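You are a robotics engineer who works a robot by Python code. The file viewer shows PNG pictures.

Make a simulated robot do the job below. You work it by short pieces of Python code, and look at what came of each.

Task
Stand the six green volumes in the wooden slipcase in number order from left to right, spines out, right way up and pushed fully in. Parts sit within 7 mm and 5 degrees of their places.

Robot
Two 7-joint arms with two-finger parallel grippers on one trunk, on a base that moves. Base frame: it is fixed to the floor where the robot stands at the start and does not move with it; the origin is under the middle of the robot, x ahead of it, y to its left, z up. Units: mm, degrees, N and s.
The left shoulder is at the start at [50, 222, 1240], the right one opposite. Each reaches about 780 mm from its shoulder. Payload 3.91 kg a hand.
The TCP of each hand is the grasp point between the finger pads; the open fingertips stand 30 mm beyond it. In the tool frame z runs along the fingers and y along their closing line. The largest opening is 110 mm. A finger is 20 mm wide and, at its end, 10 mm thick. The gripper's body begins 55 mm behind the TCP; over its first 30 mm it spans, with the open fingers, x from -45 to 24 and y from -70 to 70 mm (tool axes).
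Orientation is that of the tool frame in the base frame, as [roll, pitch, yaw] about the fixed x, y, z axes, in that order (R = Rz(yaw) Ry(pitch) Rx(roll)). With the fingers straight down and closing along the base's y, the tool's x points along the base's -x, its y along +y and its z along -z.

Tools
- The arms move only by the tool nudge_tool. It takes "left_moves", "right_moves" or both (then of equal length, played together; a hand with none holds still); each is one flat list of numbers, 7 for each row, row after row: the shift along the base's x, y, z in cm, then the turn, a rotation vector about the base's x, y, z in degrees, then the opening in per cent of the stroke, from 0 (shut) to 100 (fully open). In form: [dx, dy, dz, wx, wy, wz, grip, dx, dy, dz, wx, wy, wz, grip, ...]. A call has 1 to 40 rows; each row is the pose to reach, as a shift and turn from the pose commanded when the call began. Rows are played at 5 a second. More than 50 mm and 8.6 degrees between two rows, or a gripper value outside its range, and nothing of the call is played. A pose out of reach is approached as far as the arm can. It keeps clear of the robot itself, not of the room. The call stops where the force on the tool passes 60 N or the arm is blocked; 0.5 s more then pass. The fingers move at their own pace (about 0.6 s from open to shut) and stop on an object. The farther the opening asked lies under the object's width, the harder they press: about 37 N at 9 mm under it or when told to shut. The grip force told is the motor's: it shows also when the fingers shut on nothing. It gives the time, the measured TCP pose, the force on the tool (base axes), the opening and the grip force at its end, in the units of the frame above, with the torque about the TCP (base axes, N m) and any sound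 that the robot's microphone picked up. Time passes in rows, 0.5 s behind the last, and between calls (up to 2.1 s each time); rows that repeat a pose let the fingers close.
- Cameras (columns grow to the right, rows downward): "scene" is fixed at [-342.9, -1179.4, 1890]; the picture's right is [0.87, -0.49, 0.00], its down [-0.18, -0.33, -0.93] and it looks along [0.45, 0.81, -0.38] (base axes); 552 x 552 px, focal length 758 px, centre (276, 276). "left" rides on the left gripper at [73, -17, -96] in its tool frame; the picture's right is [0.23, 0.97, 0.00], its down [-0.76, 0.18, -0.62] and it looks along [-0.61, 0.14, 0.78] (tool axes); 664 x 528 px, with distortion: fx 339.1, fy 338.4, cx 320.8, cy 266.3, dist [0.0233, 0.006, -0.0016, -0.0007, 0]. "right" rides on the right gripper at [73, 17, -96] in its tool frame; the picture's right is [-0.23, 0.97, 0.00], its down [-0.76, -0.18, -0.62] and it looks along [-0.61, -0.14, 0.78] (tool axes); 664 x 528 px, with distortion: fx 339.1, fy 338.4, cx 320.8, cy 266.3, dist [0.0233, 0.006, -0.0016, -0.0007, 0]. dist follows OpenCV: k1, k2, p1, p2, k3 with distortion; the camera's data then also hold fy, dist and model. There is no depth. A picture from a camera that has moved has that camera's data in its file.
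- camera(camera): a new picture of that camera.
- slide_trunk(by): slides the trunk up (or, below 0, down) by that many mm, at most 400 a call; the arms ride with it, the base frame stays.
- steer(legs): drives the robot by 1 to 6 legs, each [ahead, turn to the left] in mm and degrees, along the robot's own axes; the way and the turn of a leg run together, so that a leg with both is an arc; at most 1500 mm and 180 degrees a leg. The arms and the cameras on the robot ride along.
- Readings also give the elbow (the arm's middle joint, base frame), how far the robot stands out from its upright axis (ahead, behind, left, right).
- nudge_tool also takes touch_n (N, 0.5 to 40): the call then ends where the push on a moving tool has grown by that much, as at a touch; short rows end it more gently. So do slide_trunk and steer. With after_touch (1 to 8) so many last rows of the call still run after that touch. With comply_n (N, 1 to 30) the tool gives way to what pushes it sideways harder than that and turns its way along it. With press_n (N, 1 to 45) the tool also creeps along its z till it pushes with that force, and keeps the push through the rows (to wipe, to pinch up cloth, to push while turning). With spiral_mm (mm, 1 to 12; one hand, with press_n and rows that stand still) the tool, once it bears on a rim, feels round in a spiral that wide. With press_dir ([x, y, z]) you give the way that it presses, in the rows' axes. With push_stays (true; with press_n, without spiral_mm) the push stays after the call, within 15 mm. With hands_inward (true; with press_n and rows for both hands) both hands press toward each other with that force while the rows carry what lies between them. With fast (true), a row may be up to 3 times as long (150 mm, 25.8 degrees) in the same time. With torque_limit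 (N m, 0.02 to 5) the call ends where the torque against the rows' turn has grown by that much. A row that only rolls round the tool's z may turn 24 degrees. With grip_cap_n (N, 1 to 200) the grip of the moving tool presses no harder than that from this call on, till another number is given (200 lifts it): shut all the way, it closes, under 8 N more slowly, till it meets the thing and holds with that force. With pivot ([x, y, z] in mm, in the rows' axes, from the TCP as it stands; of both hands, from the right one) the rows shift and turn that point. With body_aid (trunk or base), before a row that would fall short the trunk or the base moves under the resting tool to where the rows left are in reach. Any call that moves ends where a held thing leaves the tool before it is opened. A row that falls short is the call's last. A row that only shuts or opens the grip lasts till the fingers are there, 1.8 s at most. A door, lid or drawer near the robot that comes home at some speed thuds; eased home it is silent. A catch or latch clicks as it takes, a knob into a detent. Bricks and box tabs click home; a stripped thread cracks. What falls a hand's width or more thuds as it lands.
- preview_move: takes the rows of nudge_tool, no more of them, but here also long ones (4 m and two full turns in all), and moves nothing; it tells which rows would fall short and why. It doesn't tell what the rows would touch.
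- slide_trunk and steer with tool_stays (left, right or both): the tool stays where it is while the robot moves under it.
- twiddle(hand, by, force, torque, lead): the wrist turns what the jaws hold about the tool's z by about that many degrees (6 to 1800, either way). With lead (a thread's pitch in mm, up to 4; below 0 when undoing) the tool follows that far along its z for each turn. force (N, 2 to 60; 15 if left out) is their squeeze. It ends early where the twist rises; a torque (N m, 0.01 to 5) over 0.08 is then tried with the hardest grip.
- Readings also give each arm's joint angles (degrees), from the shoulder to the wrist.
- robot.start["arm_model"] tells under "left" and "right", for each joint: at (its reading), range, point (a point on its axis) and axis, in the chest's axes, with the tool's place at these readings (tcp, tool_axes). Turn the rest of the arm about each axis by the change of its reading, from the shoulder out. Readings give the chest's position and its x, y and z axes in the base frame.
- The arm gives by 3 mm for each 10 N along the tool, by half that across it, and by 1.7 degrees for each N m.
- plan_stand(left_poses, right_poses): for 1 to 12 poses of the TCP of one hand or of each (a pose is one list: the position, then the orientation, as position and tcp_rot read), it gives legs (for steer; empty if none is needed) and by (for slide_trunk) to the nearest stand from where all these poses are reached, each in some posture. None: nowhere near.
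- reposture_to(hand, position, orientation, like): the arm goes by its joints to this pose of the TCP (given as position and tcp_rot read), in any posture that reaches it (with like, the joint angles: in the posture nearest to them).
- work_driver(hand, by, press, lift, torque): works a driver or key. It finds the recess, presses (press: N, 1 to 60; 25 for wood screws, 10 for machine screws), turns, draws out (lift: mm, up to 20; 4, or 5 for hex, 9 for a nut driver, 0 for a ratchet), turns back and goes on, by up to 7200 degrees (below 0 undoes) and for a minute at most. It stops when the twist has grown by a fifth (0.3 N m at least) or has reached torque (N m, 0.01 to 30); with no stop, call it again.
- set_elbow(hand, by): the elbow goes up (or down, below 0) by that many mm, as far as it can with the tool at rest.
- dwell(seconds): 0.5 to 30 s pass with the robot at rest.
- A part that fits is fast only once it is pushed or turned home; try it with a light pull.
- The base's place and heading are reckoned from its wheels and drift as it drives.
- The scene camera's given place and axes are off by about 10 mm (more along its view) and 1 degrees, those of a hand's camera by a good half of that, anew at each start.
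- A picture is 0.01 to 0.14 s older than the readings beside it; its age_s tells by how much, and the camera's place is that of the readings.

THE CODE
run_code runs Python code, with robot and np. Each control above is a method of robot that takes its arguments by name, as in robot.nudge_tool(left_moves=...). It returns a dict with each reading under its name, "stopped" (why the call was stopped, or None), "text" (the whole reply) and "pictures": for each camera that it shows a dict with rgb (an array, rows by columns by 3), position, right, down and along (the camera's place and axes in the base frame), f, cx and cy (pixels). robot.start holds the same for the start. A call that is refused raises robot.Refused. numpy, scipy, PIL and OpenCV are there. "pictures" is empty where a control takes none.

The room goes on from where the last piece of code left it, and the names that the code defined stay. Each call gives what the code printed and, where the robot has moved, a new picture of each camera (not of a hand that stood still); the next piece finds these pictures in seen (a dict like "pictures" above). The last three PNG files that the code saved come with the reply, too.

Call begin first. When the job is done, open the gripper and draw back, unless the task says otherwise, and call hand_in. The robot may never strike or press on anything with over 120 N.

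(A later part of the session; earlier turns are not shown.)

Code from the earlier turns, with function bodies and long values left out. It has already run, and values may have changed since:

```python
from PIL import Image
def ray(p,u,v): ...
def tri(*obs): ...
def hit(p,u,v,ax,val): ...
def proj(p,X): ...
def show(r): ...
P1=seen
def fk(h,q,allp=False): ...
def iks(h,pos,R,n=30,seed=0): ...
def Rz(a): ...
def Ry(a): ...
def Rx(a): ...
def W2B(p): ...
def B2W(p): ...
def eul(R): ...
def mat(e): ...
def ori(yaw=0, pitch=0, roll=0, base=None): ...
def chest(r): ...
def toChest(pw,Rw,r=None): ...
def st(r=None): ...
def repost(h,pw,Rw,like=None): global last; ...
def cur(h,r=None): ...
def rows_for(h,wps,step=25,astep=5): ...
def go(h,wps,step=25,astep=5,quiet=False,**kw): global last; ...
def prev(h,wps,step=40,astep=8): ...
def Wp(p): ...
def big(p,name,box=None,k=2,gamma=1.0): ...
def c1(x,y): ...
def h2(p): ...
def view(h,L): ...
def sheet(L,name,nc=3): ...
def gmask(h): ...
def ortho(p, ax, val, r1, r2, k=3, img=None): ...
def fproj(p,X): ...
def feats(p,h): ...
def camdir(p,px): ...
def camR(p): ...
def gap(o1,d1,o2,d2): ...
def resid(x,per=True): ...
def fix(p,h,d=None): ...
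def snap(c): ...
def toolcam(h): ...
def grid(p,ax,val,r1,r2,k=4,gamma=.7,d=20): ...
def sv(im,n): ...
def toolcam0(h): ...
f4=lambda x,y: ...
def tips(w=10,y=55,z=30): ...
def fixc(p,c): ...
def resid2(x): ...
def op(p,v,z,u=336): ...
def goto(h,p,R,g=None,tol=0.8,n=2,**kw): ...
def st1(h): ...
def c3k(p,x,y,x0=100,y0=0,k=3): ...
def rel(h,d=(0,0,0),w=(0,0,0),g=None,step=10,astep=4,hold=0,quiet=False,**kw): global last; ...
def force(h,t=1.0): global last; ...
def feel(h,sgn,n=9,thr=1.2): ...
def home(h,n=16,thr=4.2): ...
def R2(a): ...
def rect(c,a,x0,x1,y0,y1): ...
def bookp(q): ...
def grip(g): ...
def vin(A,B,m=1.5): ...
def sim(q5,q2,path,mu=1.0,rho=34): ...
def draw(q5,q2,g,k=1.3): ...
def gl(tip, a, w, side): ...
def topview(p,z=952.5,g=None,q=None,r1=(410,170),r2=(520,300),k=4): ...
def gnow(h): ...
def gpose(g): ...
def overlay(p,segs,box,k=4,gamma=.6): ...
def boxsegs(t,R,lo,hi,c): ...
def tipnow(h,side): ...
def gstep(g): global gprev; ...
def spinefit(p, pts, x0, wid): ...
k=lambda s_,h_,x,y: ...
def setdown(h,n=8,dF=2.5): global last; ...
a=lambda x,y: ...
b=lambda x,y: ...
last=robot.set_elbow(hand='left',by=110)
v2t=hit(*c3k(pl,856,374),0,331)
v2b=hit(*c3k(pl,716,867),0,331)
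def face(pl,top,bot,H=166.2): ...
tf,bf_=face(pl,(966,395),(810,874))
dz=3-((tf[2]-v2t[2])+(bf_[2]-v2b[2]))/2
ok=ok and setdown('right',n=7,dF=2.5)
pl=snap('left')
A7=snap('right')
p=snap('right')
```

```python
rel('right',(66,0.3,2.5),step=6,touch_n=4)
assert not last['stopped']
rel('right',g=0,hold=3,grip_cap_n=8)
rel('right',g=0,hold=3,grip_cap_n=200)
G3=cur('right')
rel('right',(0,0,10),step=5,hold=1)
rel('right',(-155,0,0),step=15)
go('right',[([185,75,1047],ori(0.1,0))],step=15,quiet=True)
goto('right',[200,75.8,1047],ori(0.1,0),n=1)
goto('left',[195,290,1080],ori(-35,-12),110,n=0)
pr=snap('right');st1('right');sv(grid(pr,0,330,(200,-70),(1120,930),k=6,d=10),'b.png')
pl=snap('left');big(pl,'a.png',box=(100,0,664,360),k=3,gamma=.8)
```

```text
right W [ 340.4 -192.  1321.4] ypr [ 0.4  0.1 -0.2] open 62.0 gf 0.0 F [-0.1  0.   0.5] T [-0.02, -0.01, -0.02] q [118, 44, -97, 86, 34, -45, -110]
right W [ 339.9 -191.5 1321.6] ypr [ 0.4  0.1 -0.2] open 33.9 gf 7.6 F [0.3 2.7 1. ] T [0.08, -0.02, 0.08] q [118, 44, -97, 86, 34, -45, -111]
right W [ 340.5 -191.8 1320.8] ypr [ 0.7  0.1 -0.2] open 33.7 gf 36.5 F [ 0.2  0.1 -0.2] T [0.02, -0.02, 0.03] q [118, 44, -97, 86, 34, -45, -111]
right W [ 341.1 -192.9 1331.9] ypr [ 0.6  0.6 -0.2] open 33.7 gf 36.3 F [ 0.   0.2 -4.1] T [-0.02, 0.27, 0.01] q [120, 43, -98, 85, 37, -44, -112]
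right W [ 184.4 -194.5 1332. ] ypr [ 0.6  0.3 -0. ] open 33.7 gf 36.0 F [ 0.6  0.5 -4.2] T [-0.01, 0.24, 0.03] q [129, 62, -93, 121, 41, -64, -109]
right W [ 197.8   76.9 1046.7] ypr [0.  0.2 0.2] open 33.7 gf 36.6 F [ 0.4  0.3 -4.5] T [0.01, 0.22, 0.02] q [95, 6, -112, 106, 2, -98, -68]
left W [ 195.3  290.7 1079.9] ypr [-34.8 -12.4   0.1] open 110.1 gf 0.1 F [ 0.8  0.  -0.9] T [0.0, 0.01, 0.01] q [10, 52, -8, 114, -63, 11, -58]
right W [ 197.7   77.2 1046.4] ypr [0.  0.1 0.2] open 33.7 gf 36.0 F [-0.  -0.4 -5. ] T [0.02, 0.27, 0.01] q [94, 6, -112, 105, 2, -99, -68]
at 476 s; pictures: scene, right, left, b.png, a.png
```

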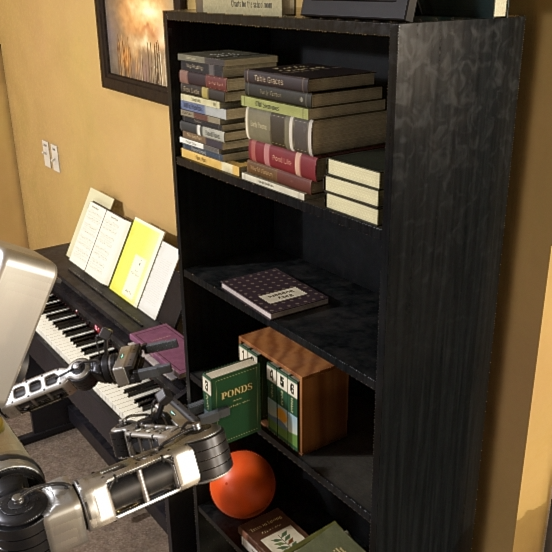

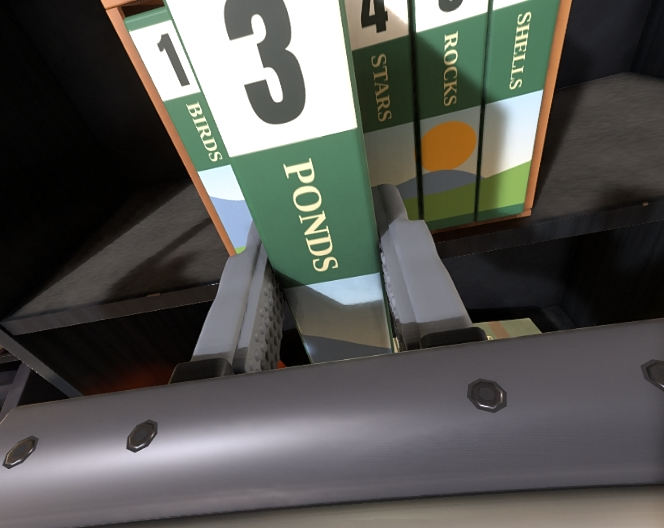

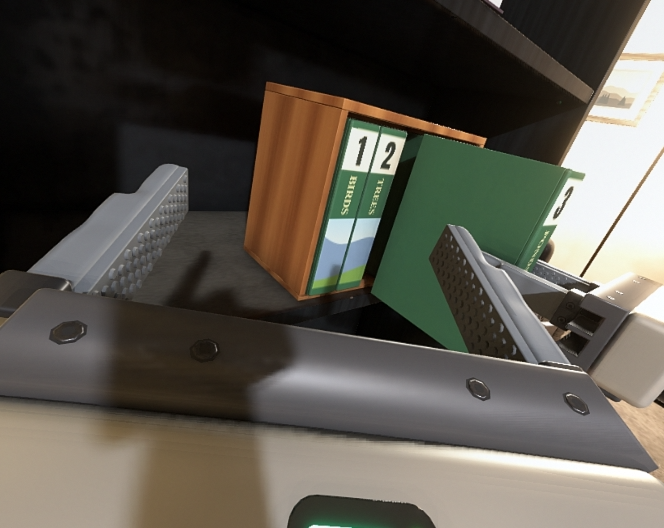

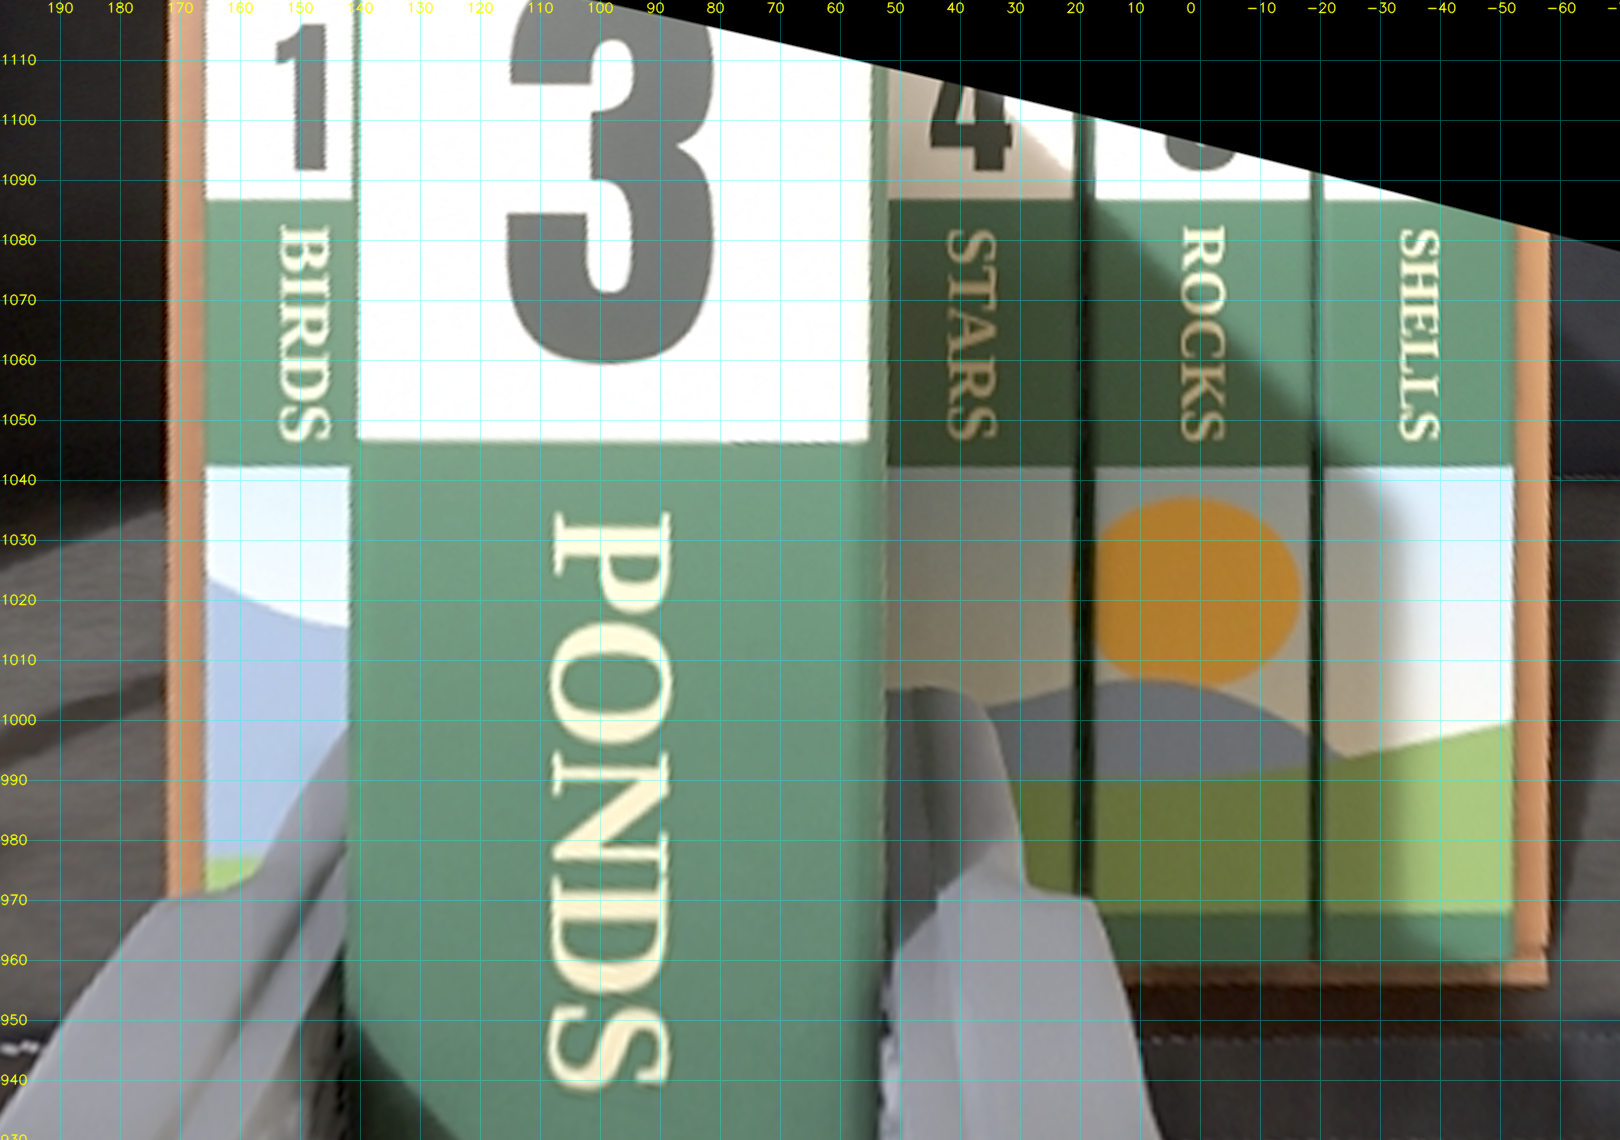

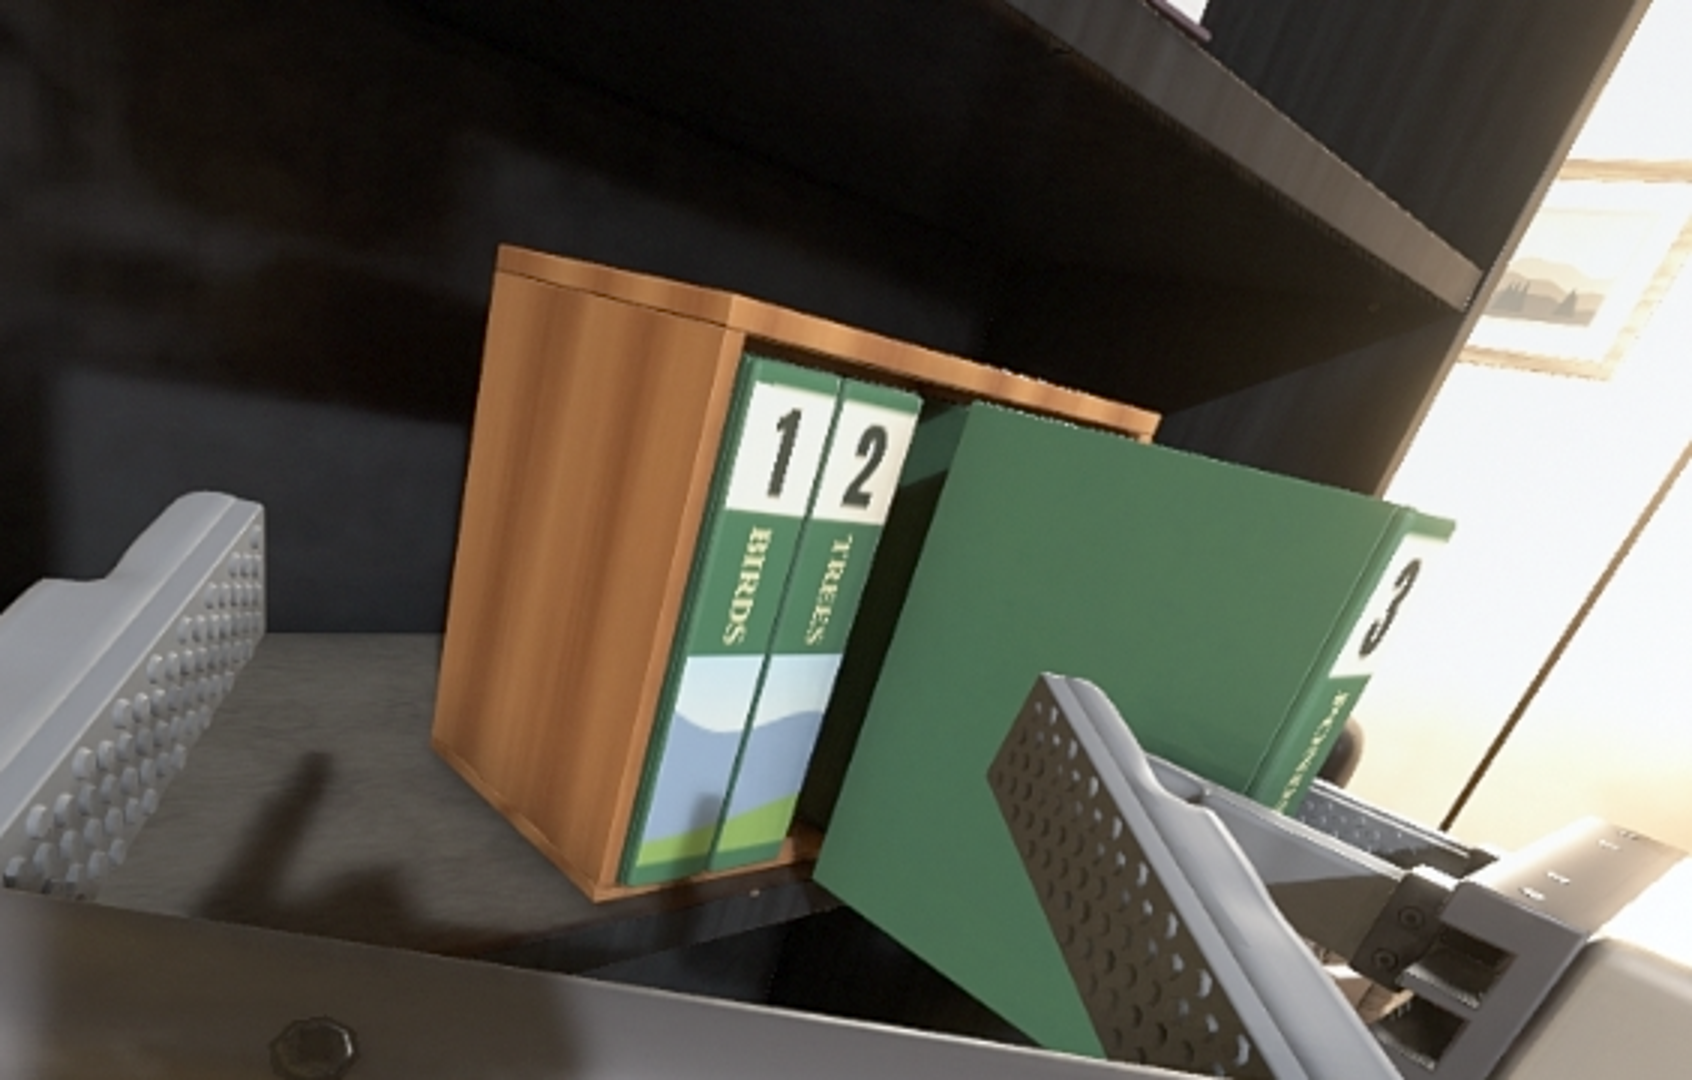

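```python
tf,bf_=face(pl,(974,403),(813,878));v2t,v2b=face(pl,(922,397),(779,861));print(tf,bf_,v2t,v2b)
dz=3-((tf[2]-v2t[2])+(bf_[2]-v2b[2]))/2;print(dz)
assert abs(dz)<3
rel('right',(11,-1.7,dz),w=(-.2,0,0),hold=2)
rel('right',(22,0,0),step=1.5,touch_n=2.5)
pl=snap('left');big(pl,'a.png',box=(100,0,664,360),k=3,gamma=.8)
```

```text
[ 315.2   93.2 1125.8] [315.5  93.2 959.6] [ 333.3   94.8 1123.9] [331.7  94.8 957.7]
1.1000000000000796
right W [ 210.    75.2 1047.2] ypr [0.  0.1 0.2] open 33.7 gf 36.4 F [-0.3  0.5 -5.5] T [-0.04, 0.24, 0.03] q [94, 6, -112, 104, 2, -96, -68]
right W [ 231.6   74.7 1047. ] ypr [0.  0.1 0.2] open 33.7 gf 36.3 F [ 1.  -0.6 -4.2] T [0.01, 0.28, -0.03] q [94, 6, -112, 99, 2, -92, -68]
at 480 s; pictures: scene, right, a.png
```

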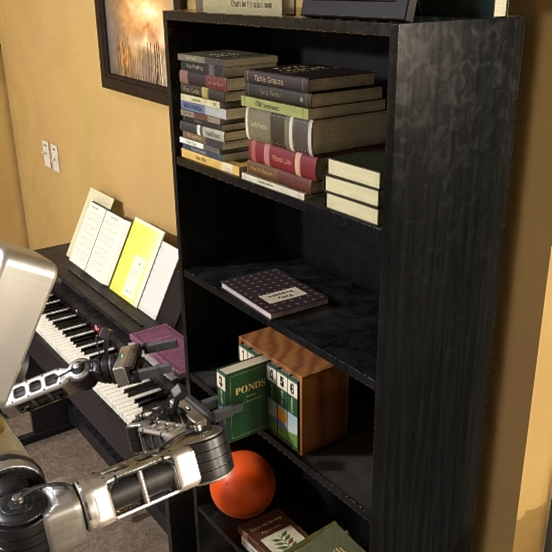

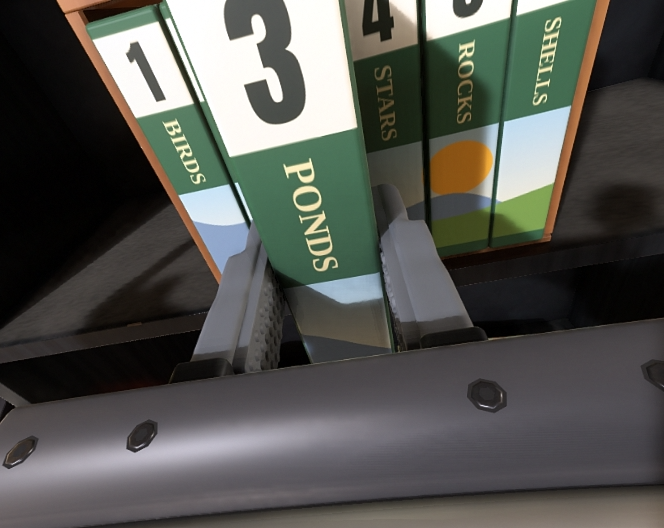

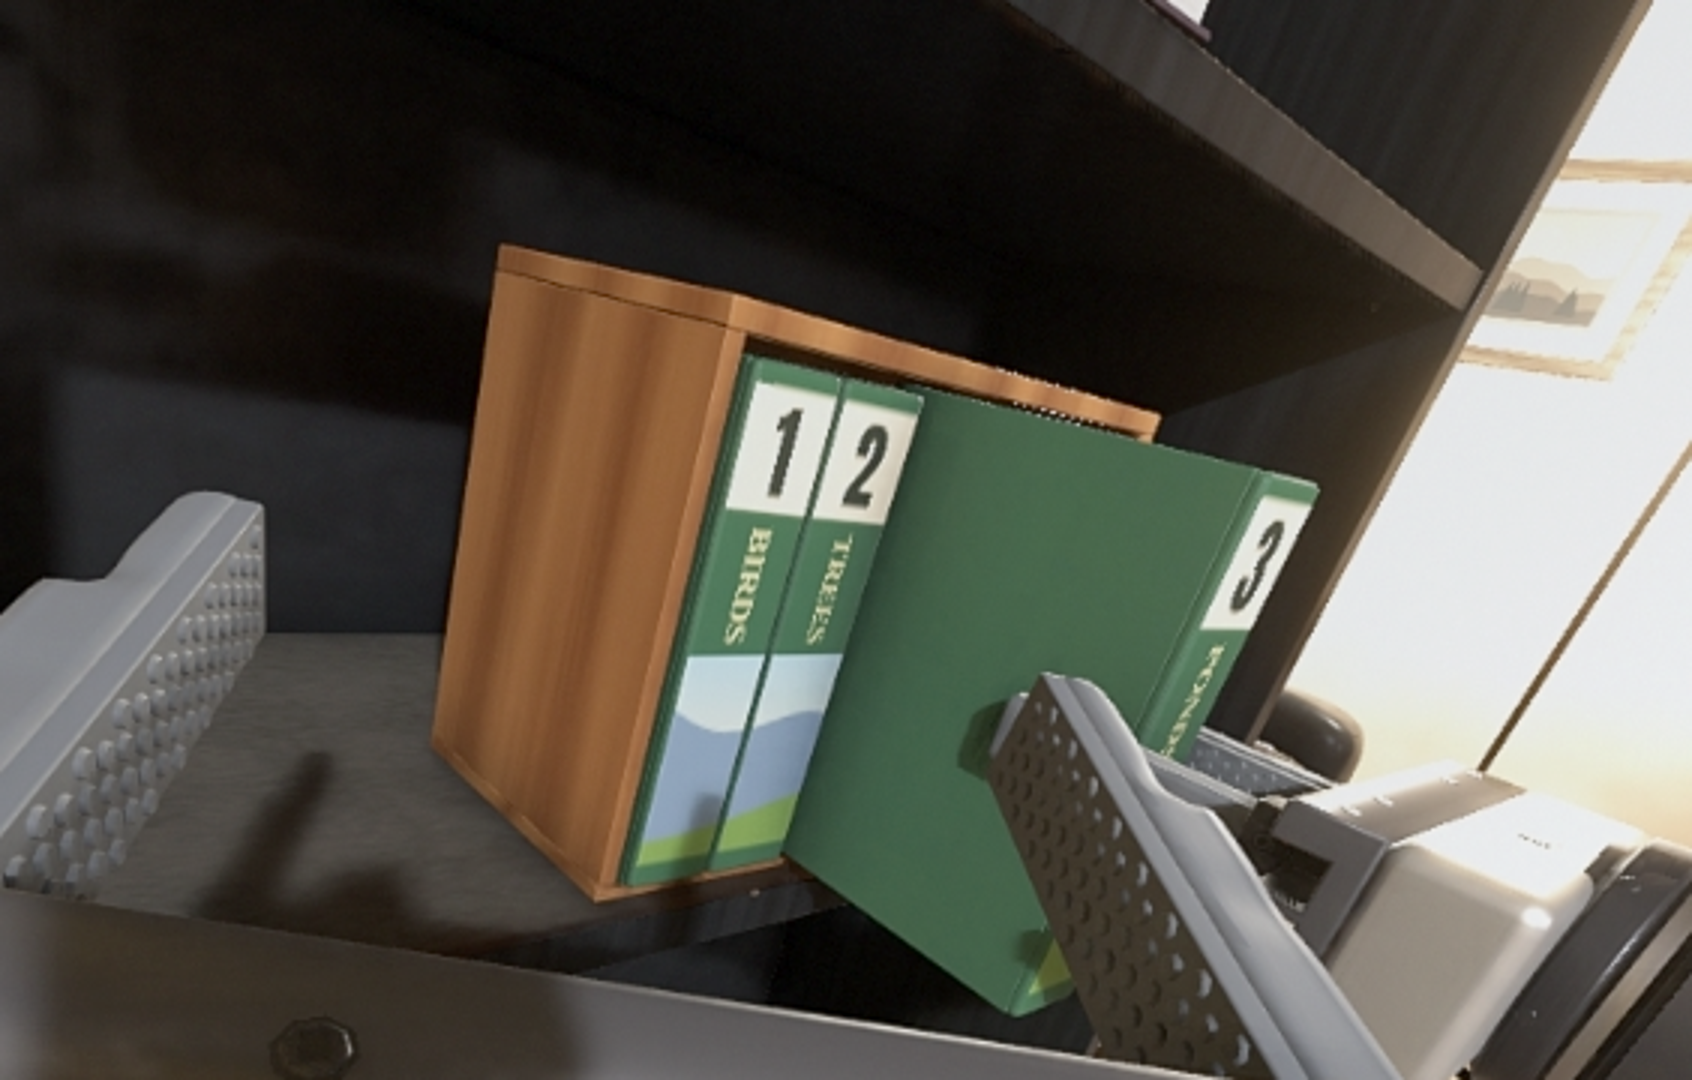

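```python
rel('right',(63,0.7,0),step=3,touch_n=3.5)
assert not last['stopped']
ok=setdown('right',n=7,dF=2.5);print(ok)
if ok:
    rel('right',g=46,hold=2)
    rel('right',(-55,0,0),step=8)
    goto('right',[247,75.5,1015],ori(0,0),0,n=1)
    rel('right',(44,0,0),step=3,touch_n=6.5)
    if not last['stopped']:
        rel('right',(3,0,0),step=1,hold=2)
        print(home('right',10,thr=5.5))
pl=snap('left');big(pl,'a.png',box=(100,0,664,360),k=3,gamma=.8)
```

```text
right W [ 295.3   74.9 1045.4] ypr [0.  0.2 0.3] open 33.7 gf 36.3 F [ 0.6 -0.6 -5.3] T [-0.02, 0.25, 0.01] q [93, 5, -112, 85, 1, -79, -68]
F0 -4.4
right W [ 293.9   75.2 1045.6] ypr [0.  0.1 0.2] open 33.7 gf 36.7 F [ 0.1  0.2 -4.3] T [-0.03, 0.29, 0.01] q [93, 5, -112, 85, 1, -79, -68]
right W [ 294.6   74.  1045.2] ypr [0.  0.2 0.2] open 33.7 gf 36.7 F [ 0.  -0.8 -4.2] T [0.0, 0.22, 0.04] q [93, 5, -112, 85, 1, -79, -68]
right W [ 293.7   74.8 1044.1] ypr [0.1 0.  0.1] open 33.7 gf 36.2 F [ 0.  -0.5 -3.6] T [-0.03, 0.22, 0.01] q [93, 5, -112, 85, 1, -80, -68]
right W [ 293.6   74.9 1043.9] ypr [-0.  -0.2  0.1] open 33.7 gf 36.3 F [-1.3 -0.2 -0.7] T [-0.11, 0.15, -0.02] q [92, 5, -112, 85, 0, -80, -68]
True
right W [ 293.7   74.9 1043.9] ypr [ 0.1 -0.1  0.1] open 45.8 gf 0.1 F [-0.2 -0.8  0.5] T [-0.04, 0.02, 0.03] q [92, 5, -112, 85, 0, -80, -68]
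right W [ 240.    73.5 1042.2] ypr [-0.  -0.1  0.1] open 45.8 gf 0.1 F [ 0.2 -0.1 -0.4] T [-0.03, -0.01, -0.02] q [93, 6, -112, 97, 0, -90, -68]
right W [ 246.8   75.1 1014.6] ypr [ 0.1 -0.1  0.2] open 0.2 gf 22.7 F [-0.1  0.1  0.6] T [0.03, 0.02, -0.01] q [89, 5, -114, 93, -3, -89, -66]
STOPPED stopped in row 13 (right hand): the force on the tool changed by as much as was asked; the commanded pose now lies on the row's line, as far along as the tool got
right W [ 277.4   76.  1017. ] ypr [-0.  -0.1  0.1] open 0.2 gf 22.3 F [ 0.2  0.9 -0.9] T [0.02, -0.01, 0.02] q [89, 4, -113, 86, -2, -83, -66]
["stopped in row 13 (right hand): the force on the tool changed by as much as was asked; the commanded pose now lies on the row's line, as far along as the tool got"]
at 498 s; pictures: scene, right, a.png
```

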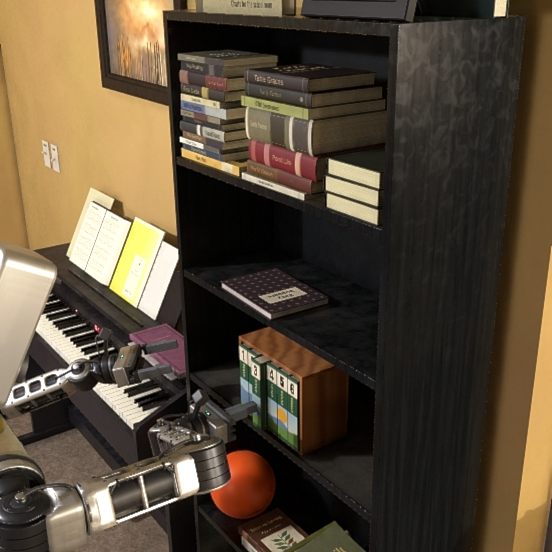

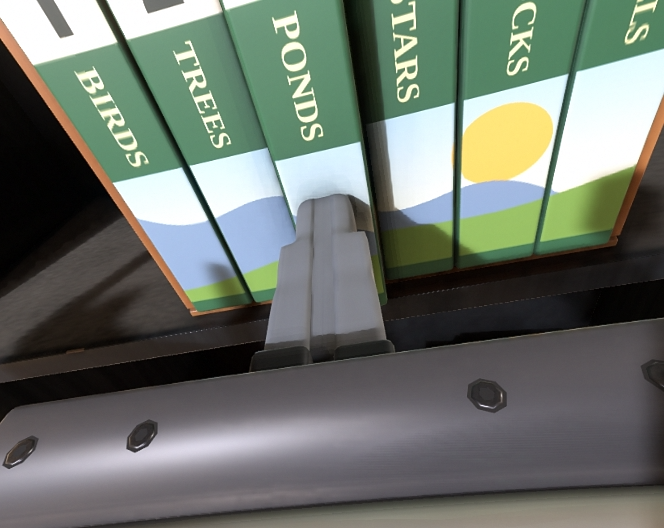

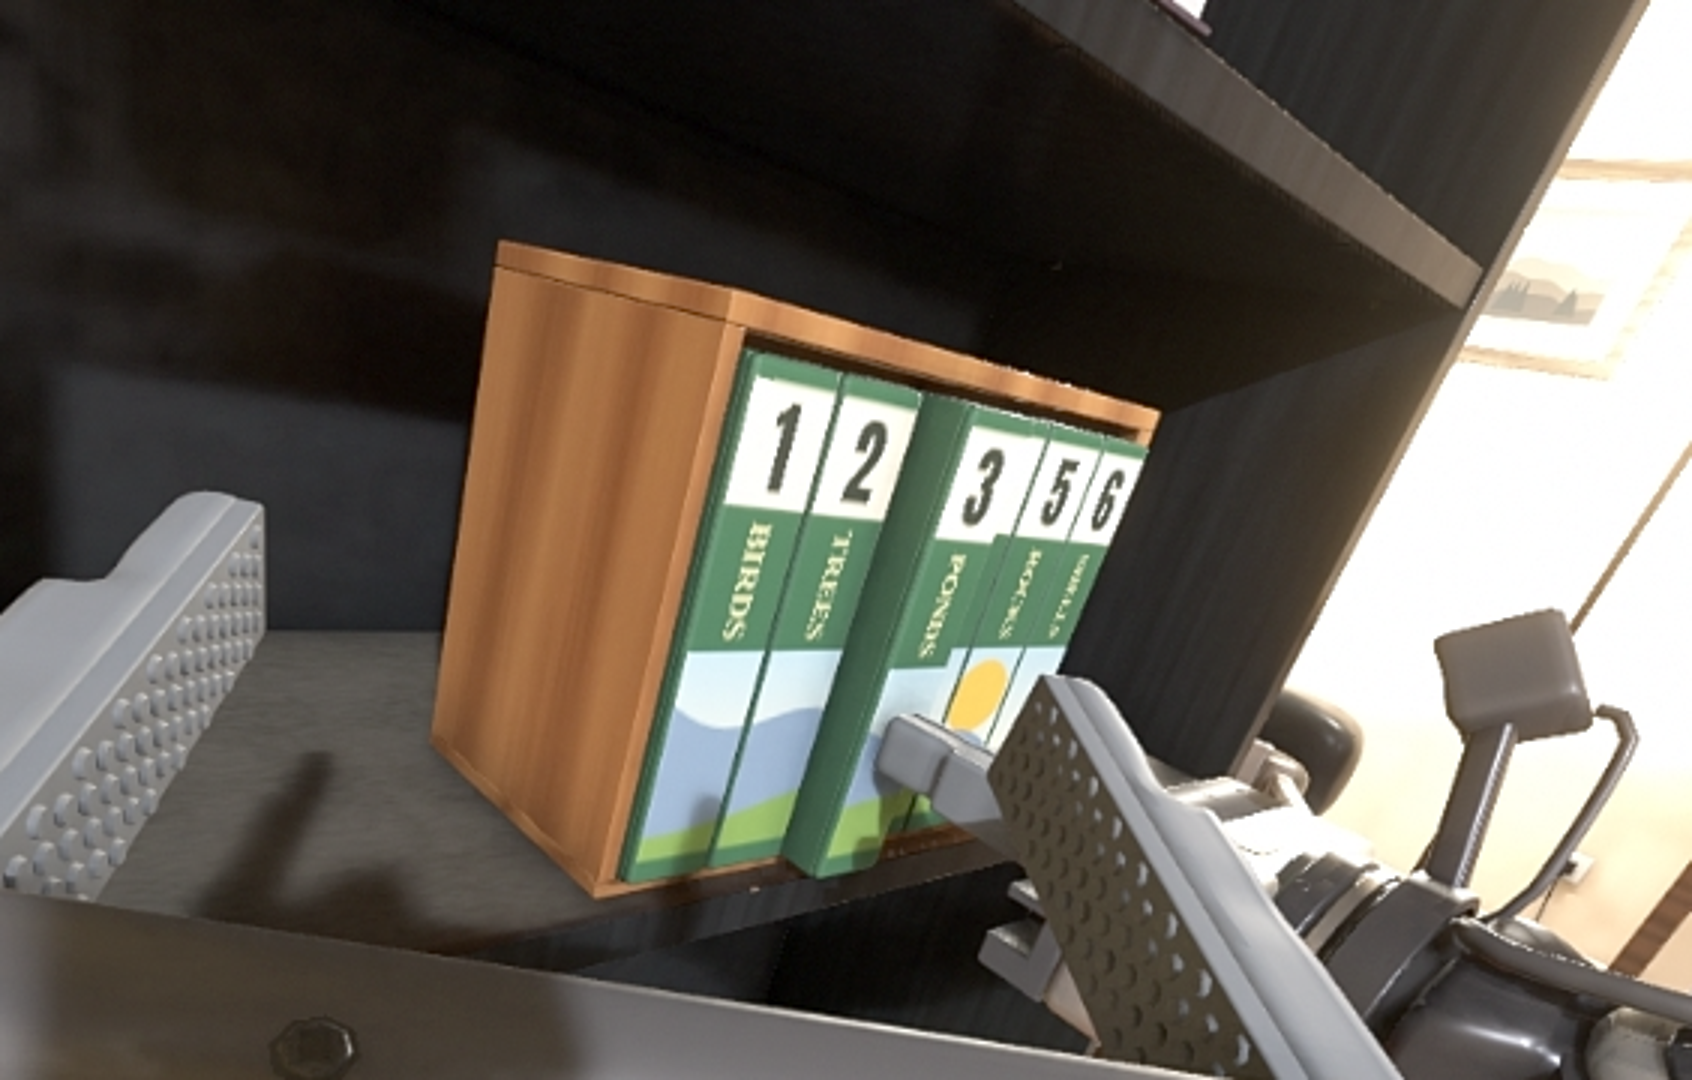

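```python
print(home('right',26,thr=5.5))
pl=snap('left');big(pl,'a.png',box=(100,0,664,360),k=3,gamma=.8)
```

```text
[ 279.4   76.  1016.5] [-0.1 -0.4  0.1]
[ 280.8   75.7 1015.7] [-1.3  0.7  0.1]
[ 281.3   76.4 1016.4] [-1.2 -0.8  0.3]
[ 281.6   76.9 1016.6] [-1.2  0.1  0.1]
[ 282.8   76.5 1017.1] [-1.5 -0.  -0.6]
[ 285.2   76.  1018.2] [-1.4 -0.4 -0.1]
[ 284.9   77.  1016.6] [-2.5 -0.   0.6]
[ 286.5   77.  1016.5] [-2.2 -0.3  0.7]
[ 286.8   76.6 1015.8] [-0.8  0.1  0.3]
[ 288.6   77.1 1015.6] [-1.9 -0.   1.3]
[ 288.8   77.1 1016.2] [-2.1 -1.7 -0.1]
[ 290.4   76.8 1016.7] [-1.5 -1.1  1.3]
[ 290.6   75.6 1015.1] [-1.5  0.1 -0.7]
[ 291.7   78.1 1016. ] [-1.5 -1.1  0.6]
[ 293.    77.6 1017.3] [-1.5 -0.5  0. ]
[ 294.4   77.4 1017.2] [-2.3  0.3  0.9]
[ 294.9   77.6 1016.6] [-1.1 -0.4 -0.2]
[ 296.1   78.  1016.4] [-1.1 -0.5  0. ]
[ 296.5   76.7 1016.5] [-0.7 -0.2  0.9]
[ 297.4   77.5 1016.4] [-1.9 -0.   1.3]
[ 298.    77.8 1016.2] [-3.3 -0.8  2.7]
[ 298.    77.8 1016.2] [-4.3  0.6  0.4]
[ 298.7   79.1 1016.8] [-8.1 -1.9  1.3]
True
at 523 s; pictures: scene, right, a.png
```

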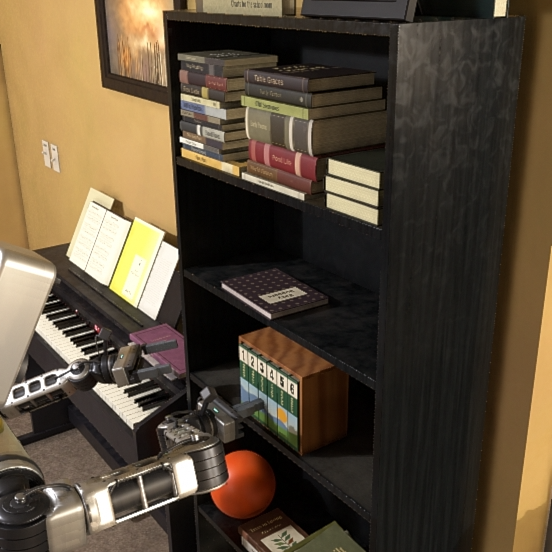

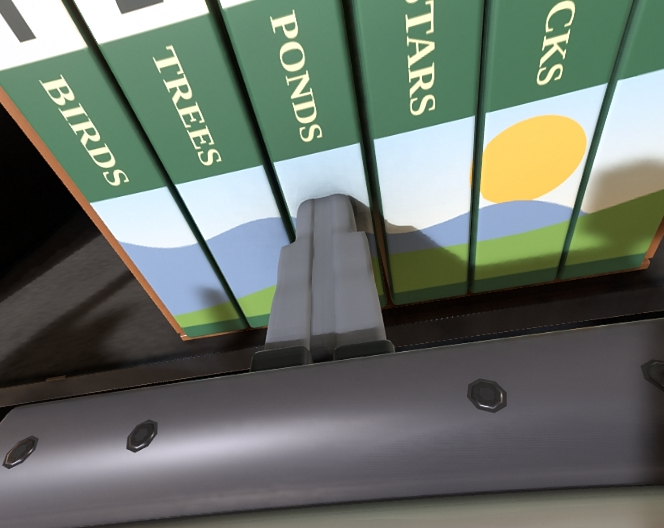

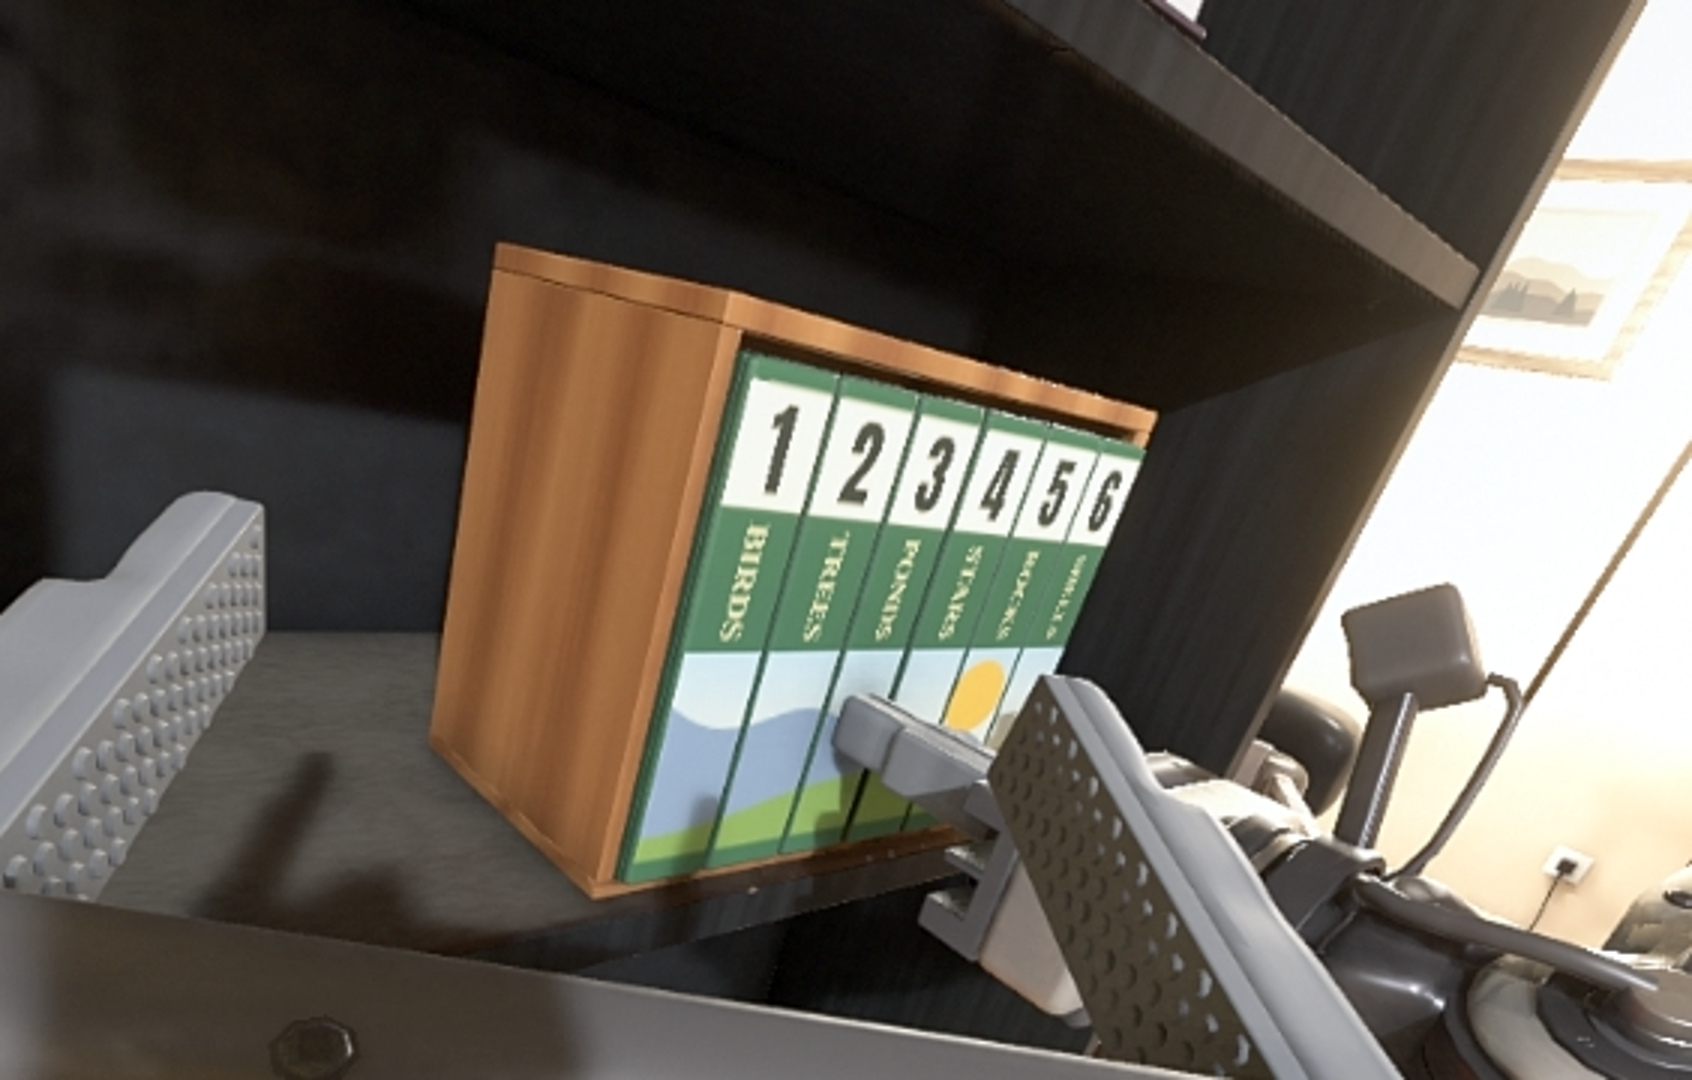

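```python
rel('right',(-60,0,0),step=10,quiet=True)
goto('right',[205,60,1060],ori(0,-17),110,n=0)
F1=snap('right');sv(grid(F1,0,331,(200,-90),(1155,935),k=5),'a.png')
goto('right',[250,60,1170],ori(0,12),110,n=0)
F2=snap('right');sv(grid(F2,2,1126,(200,-90),(480,290),k=5),'b.png')
go('right',[([130,-130,1100],ori(5,-5),110)],quiet=True)
go('left',[([130,290,1100],ori(-20,-8),110)],quiet=True)
last=robot.dwell(seconds=2);st()
ps=snap('scene')
a=np.array(Image.fromarray(P1['scene']['rgb']).crop((150,0,460,552)).resize((620,1104),Image.BICUBIC));b=np.array(Image.fromarray(ps['rgb']).crop((150,0,460,552)).resize((620,1104),Image.BICUBIC))
sv(np.hstack([a,b]),'c.png')
```

```text
right W [ 203.    58.7 1061.6] ypr [  0.3 -17.1  -0.1] open 109.5 gf 0.0 F [ 0.4  0.4 -0.5] T [-0.02, 0.0, 0.0] q [92, 7, -119, 103, -17, -104, -64]
right W [ 251.    60.  1167.2] ypr [-0.2 12.1 -0.1] open 109.5 gf 0.0 F [-0.3 -0.5  0.1] T [0.0, 0.01, 0.02] q [106, 12, -95, 98, 27, -84, -88]
left W [ 128.2  290.9 1099.6] ypr [-19.8  -7.9   0.2] open 110.1 gf 0.1 F [-0.7 -1.1 -0.3] T [0.0, 0.02, 0.01] q [10, 86, -26, 138, -41, -34, -64] el [-248.  561. 1114.]
right W [ 132.9 -130.1 1101.6] ypr [ 5.2 -5.  -0.2] open 109.5 gf 0.0 F [ 0.3  0.5 -0.5] T [0.02, 0.03, -0.03] q [99, 58, -116, 144, -19, -83, -75] el [ -97. -423. 1160.]
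at 534 s; pictures: scene, right, left, a.png, b.png, c.png
```

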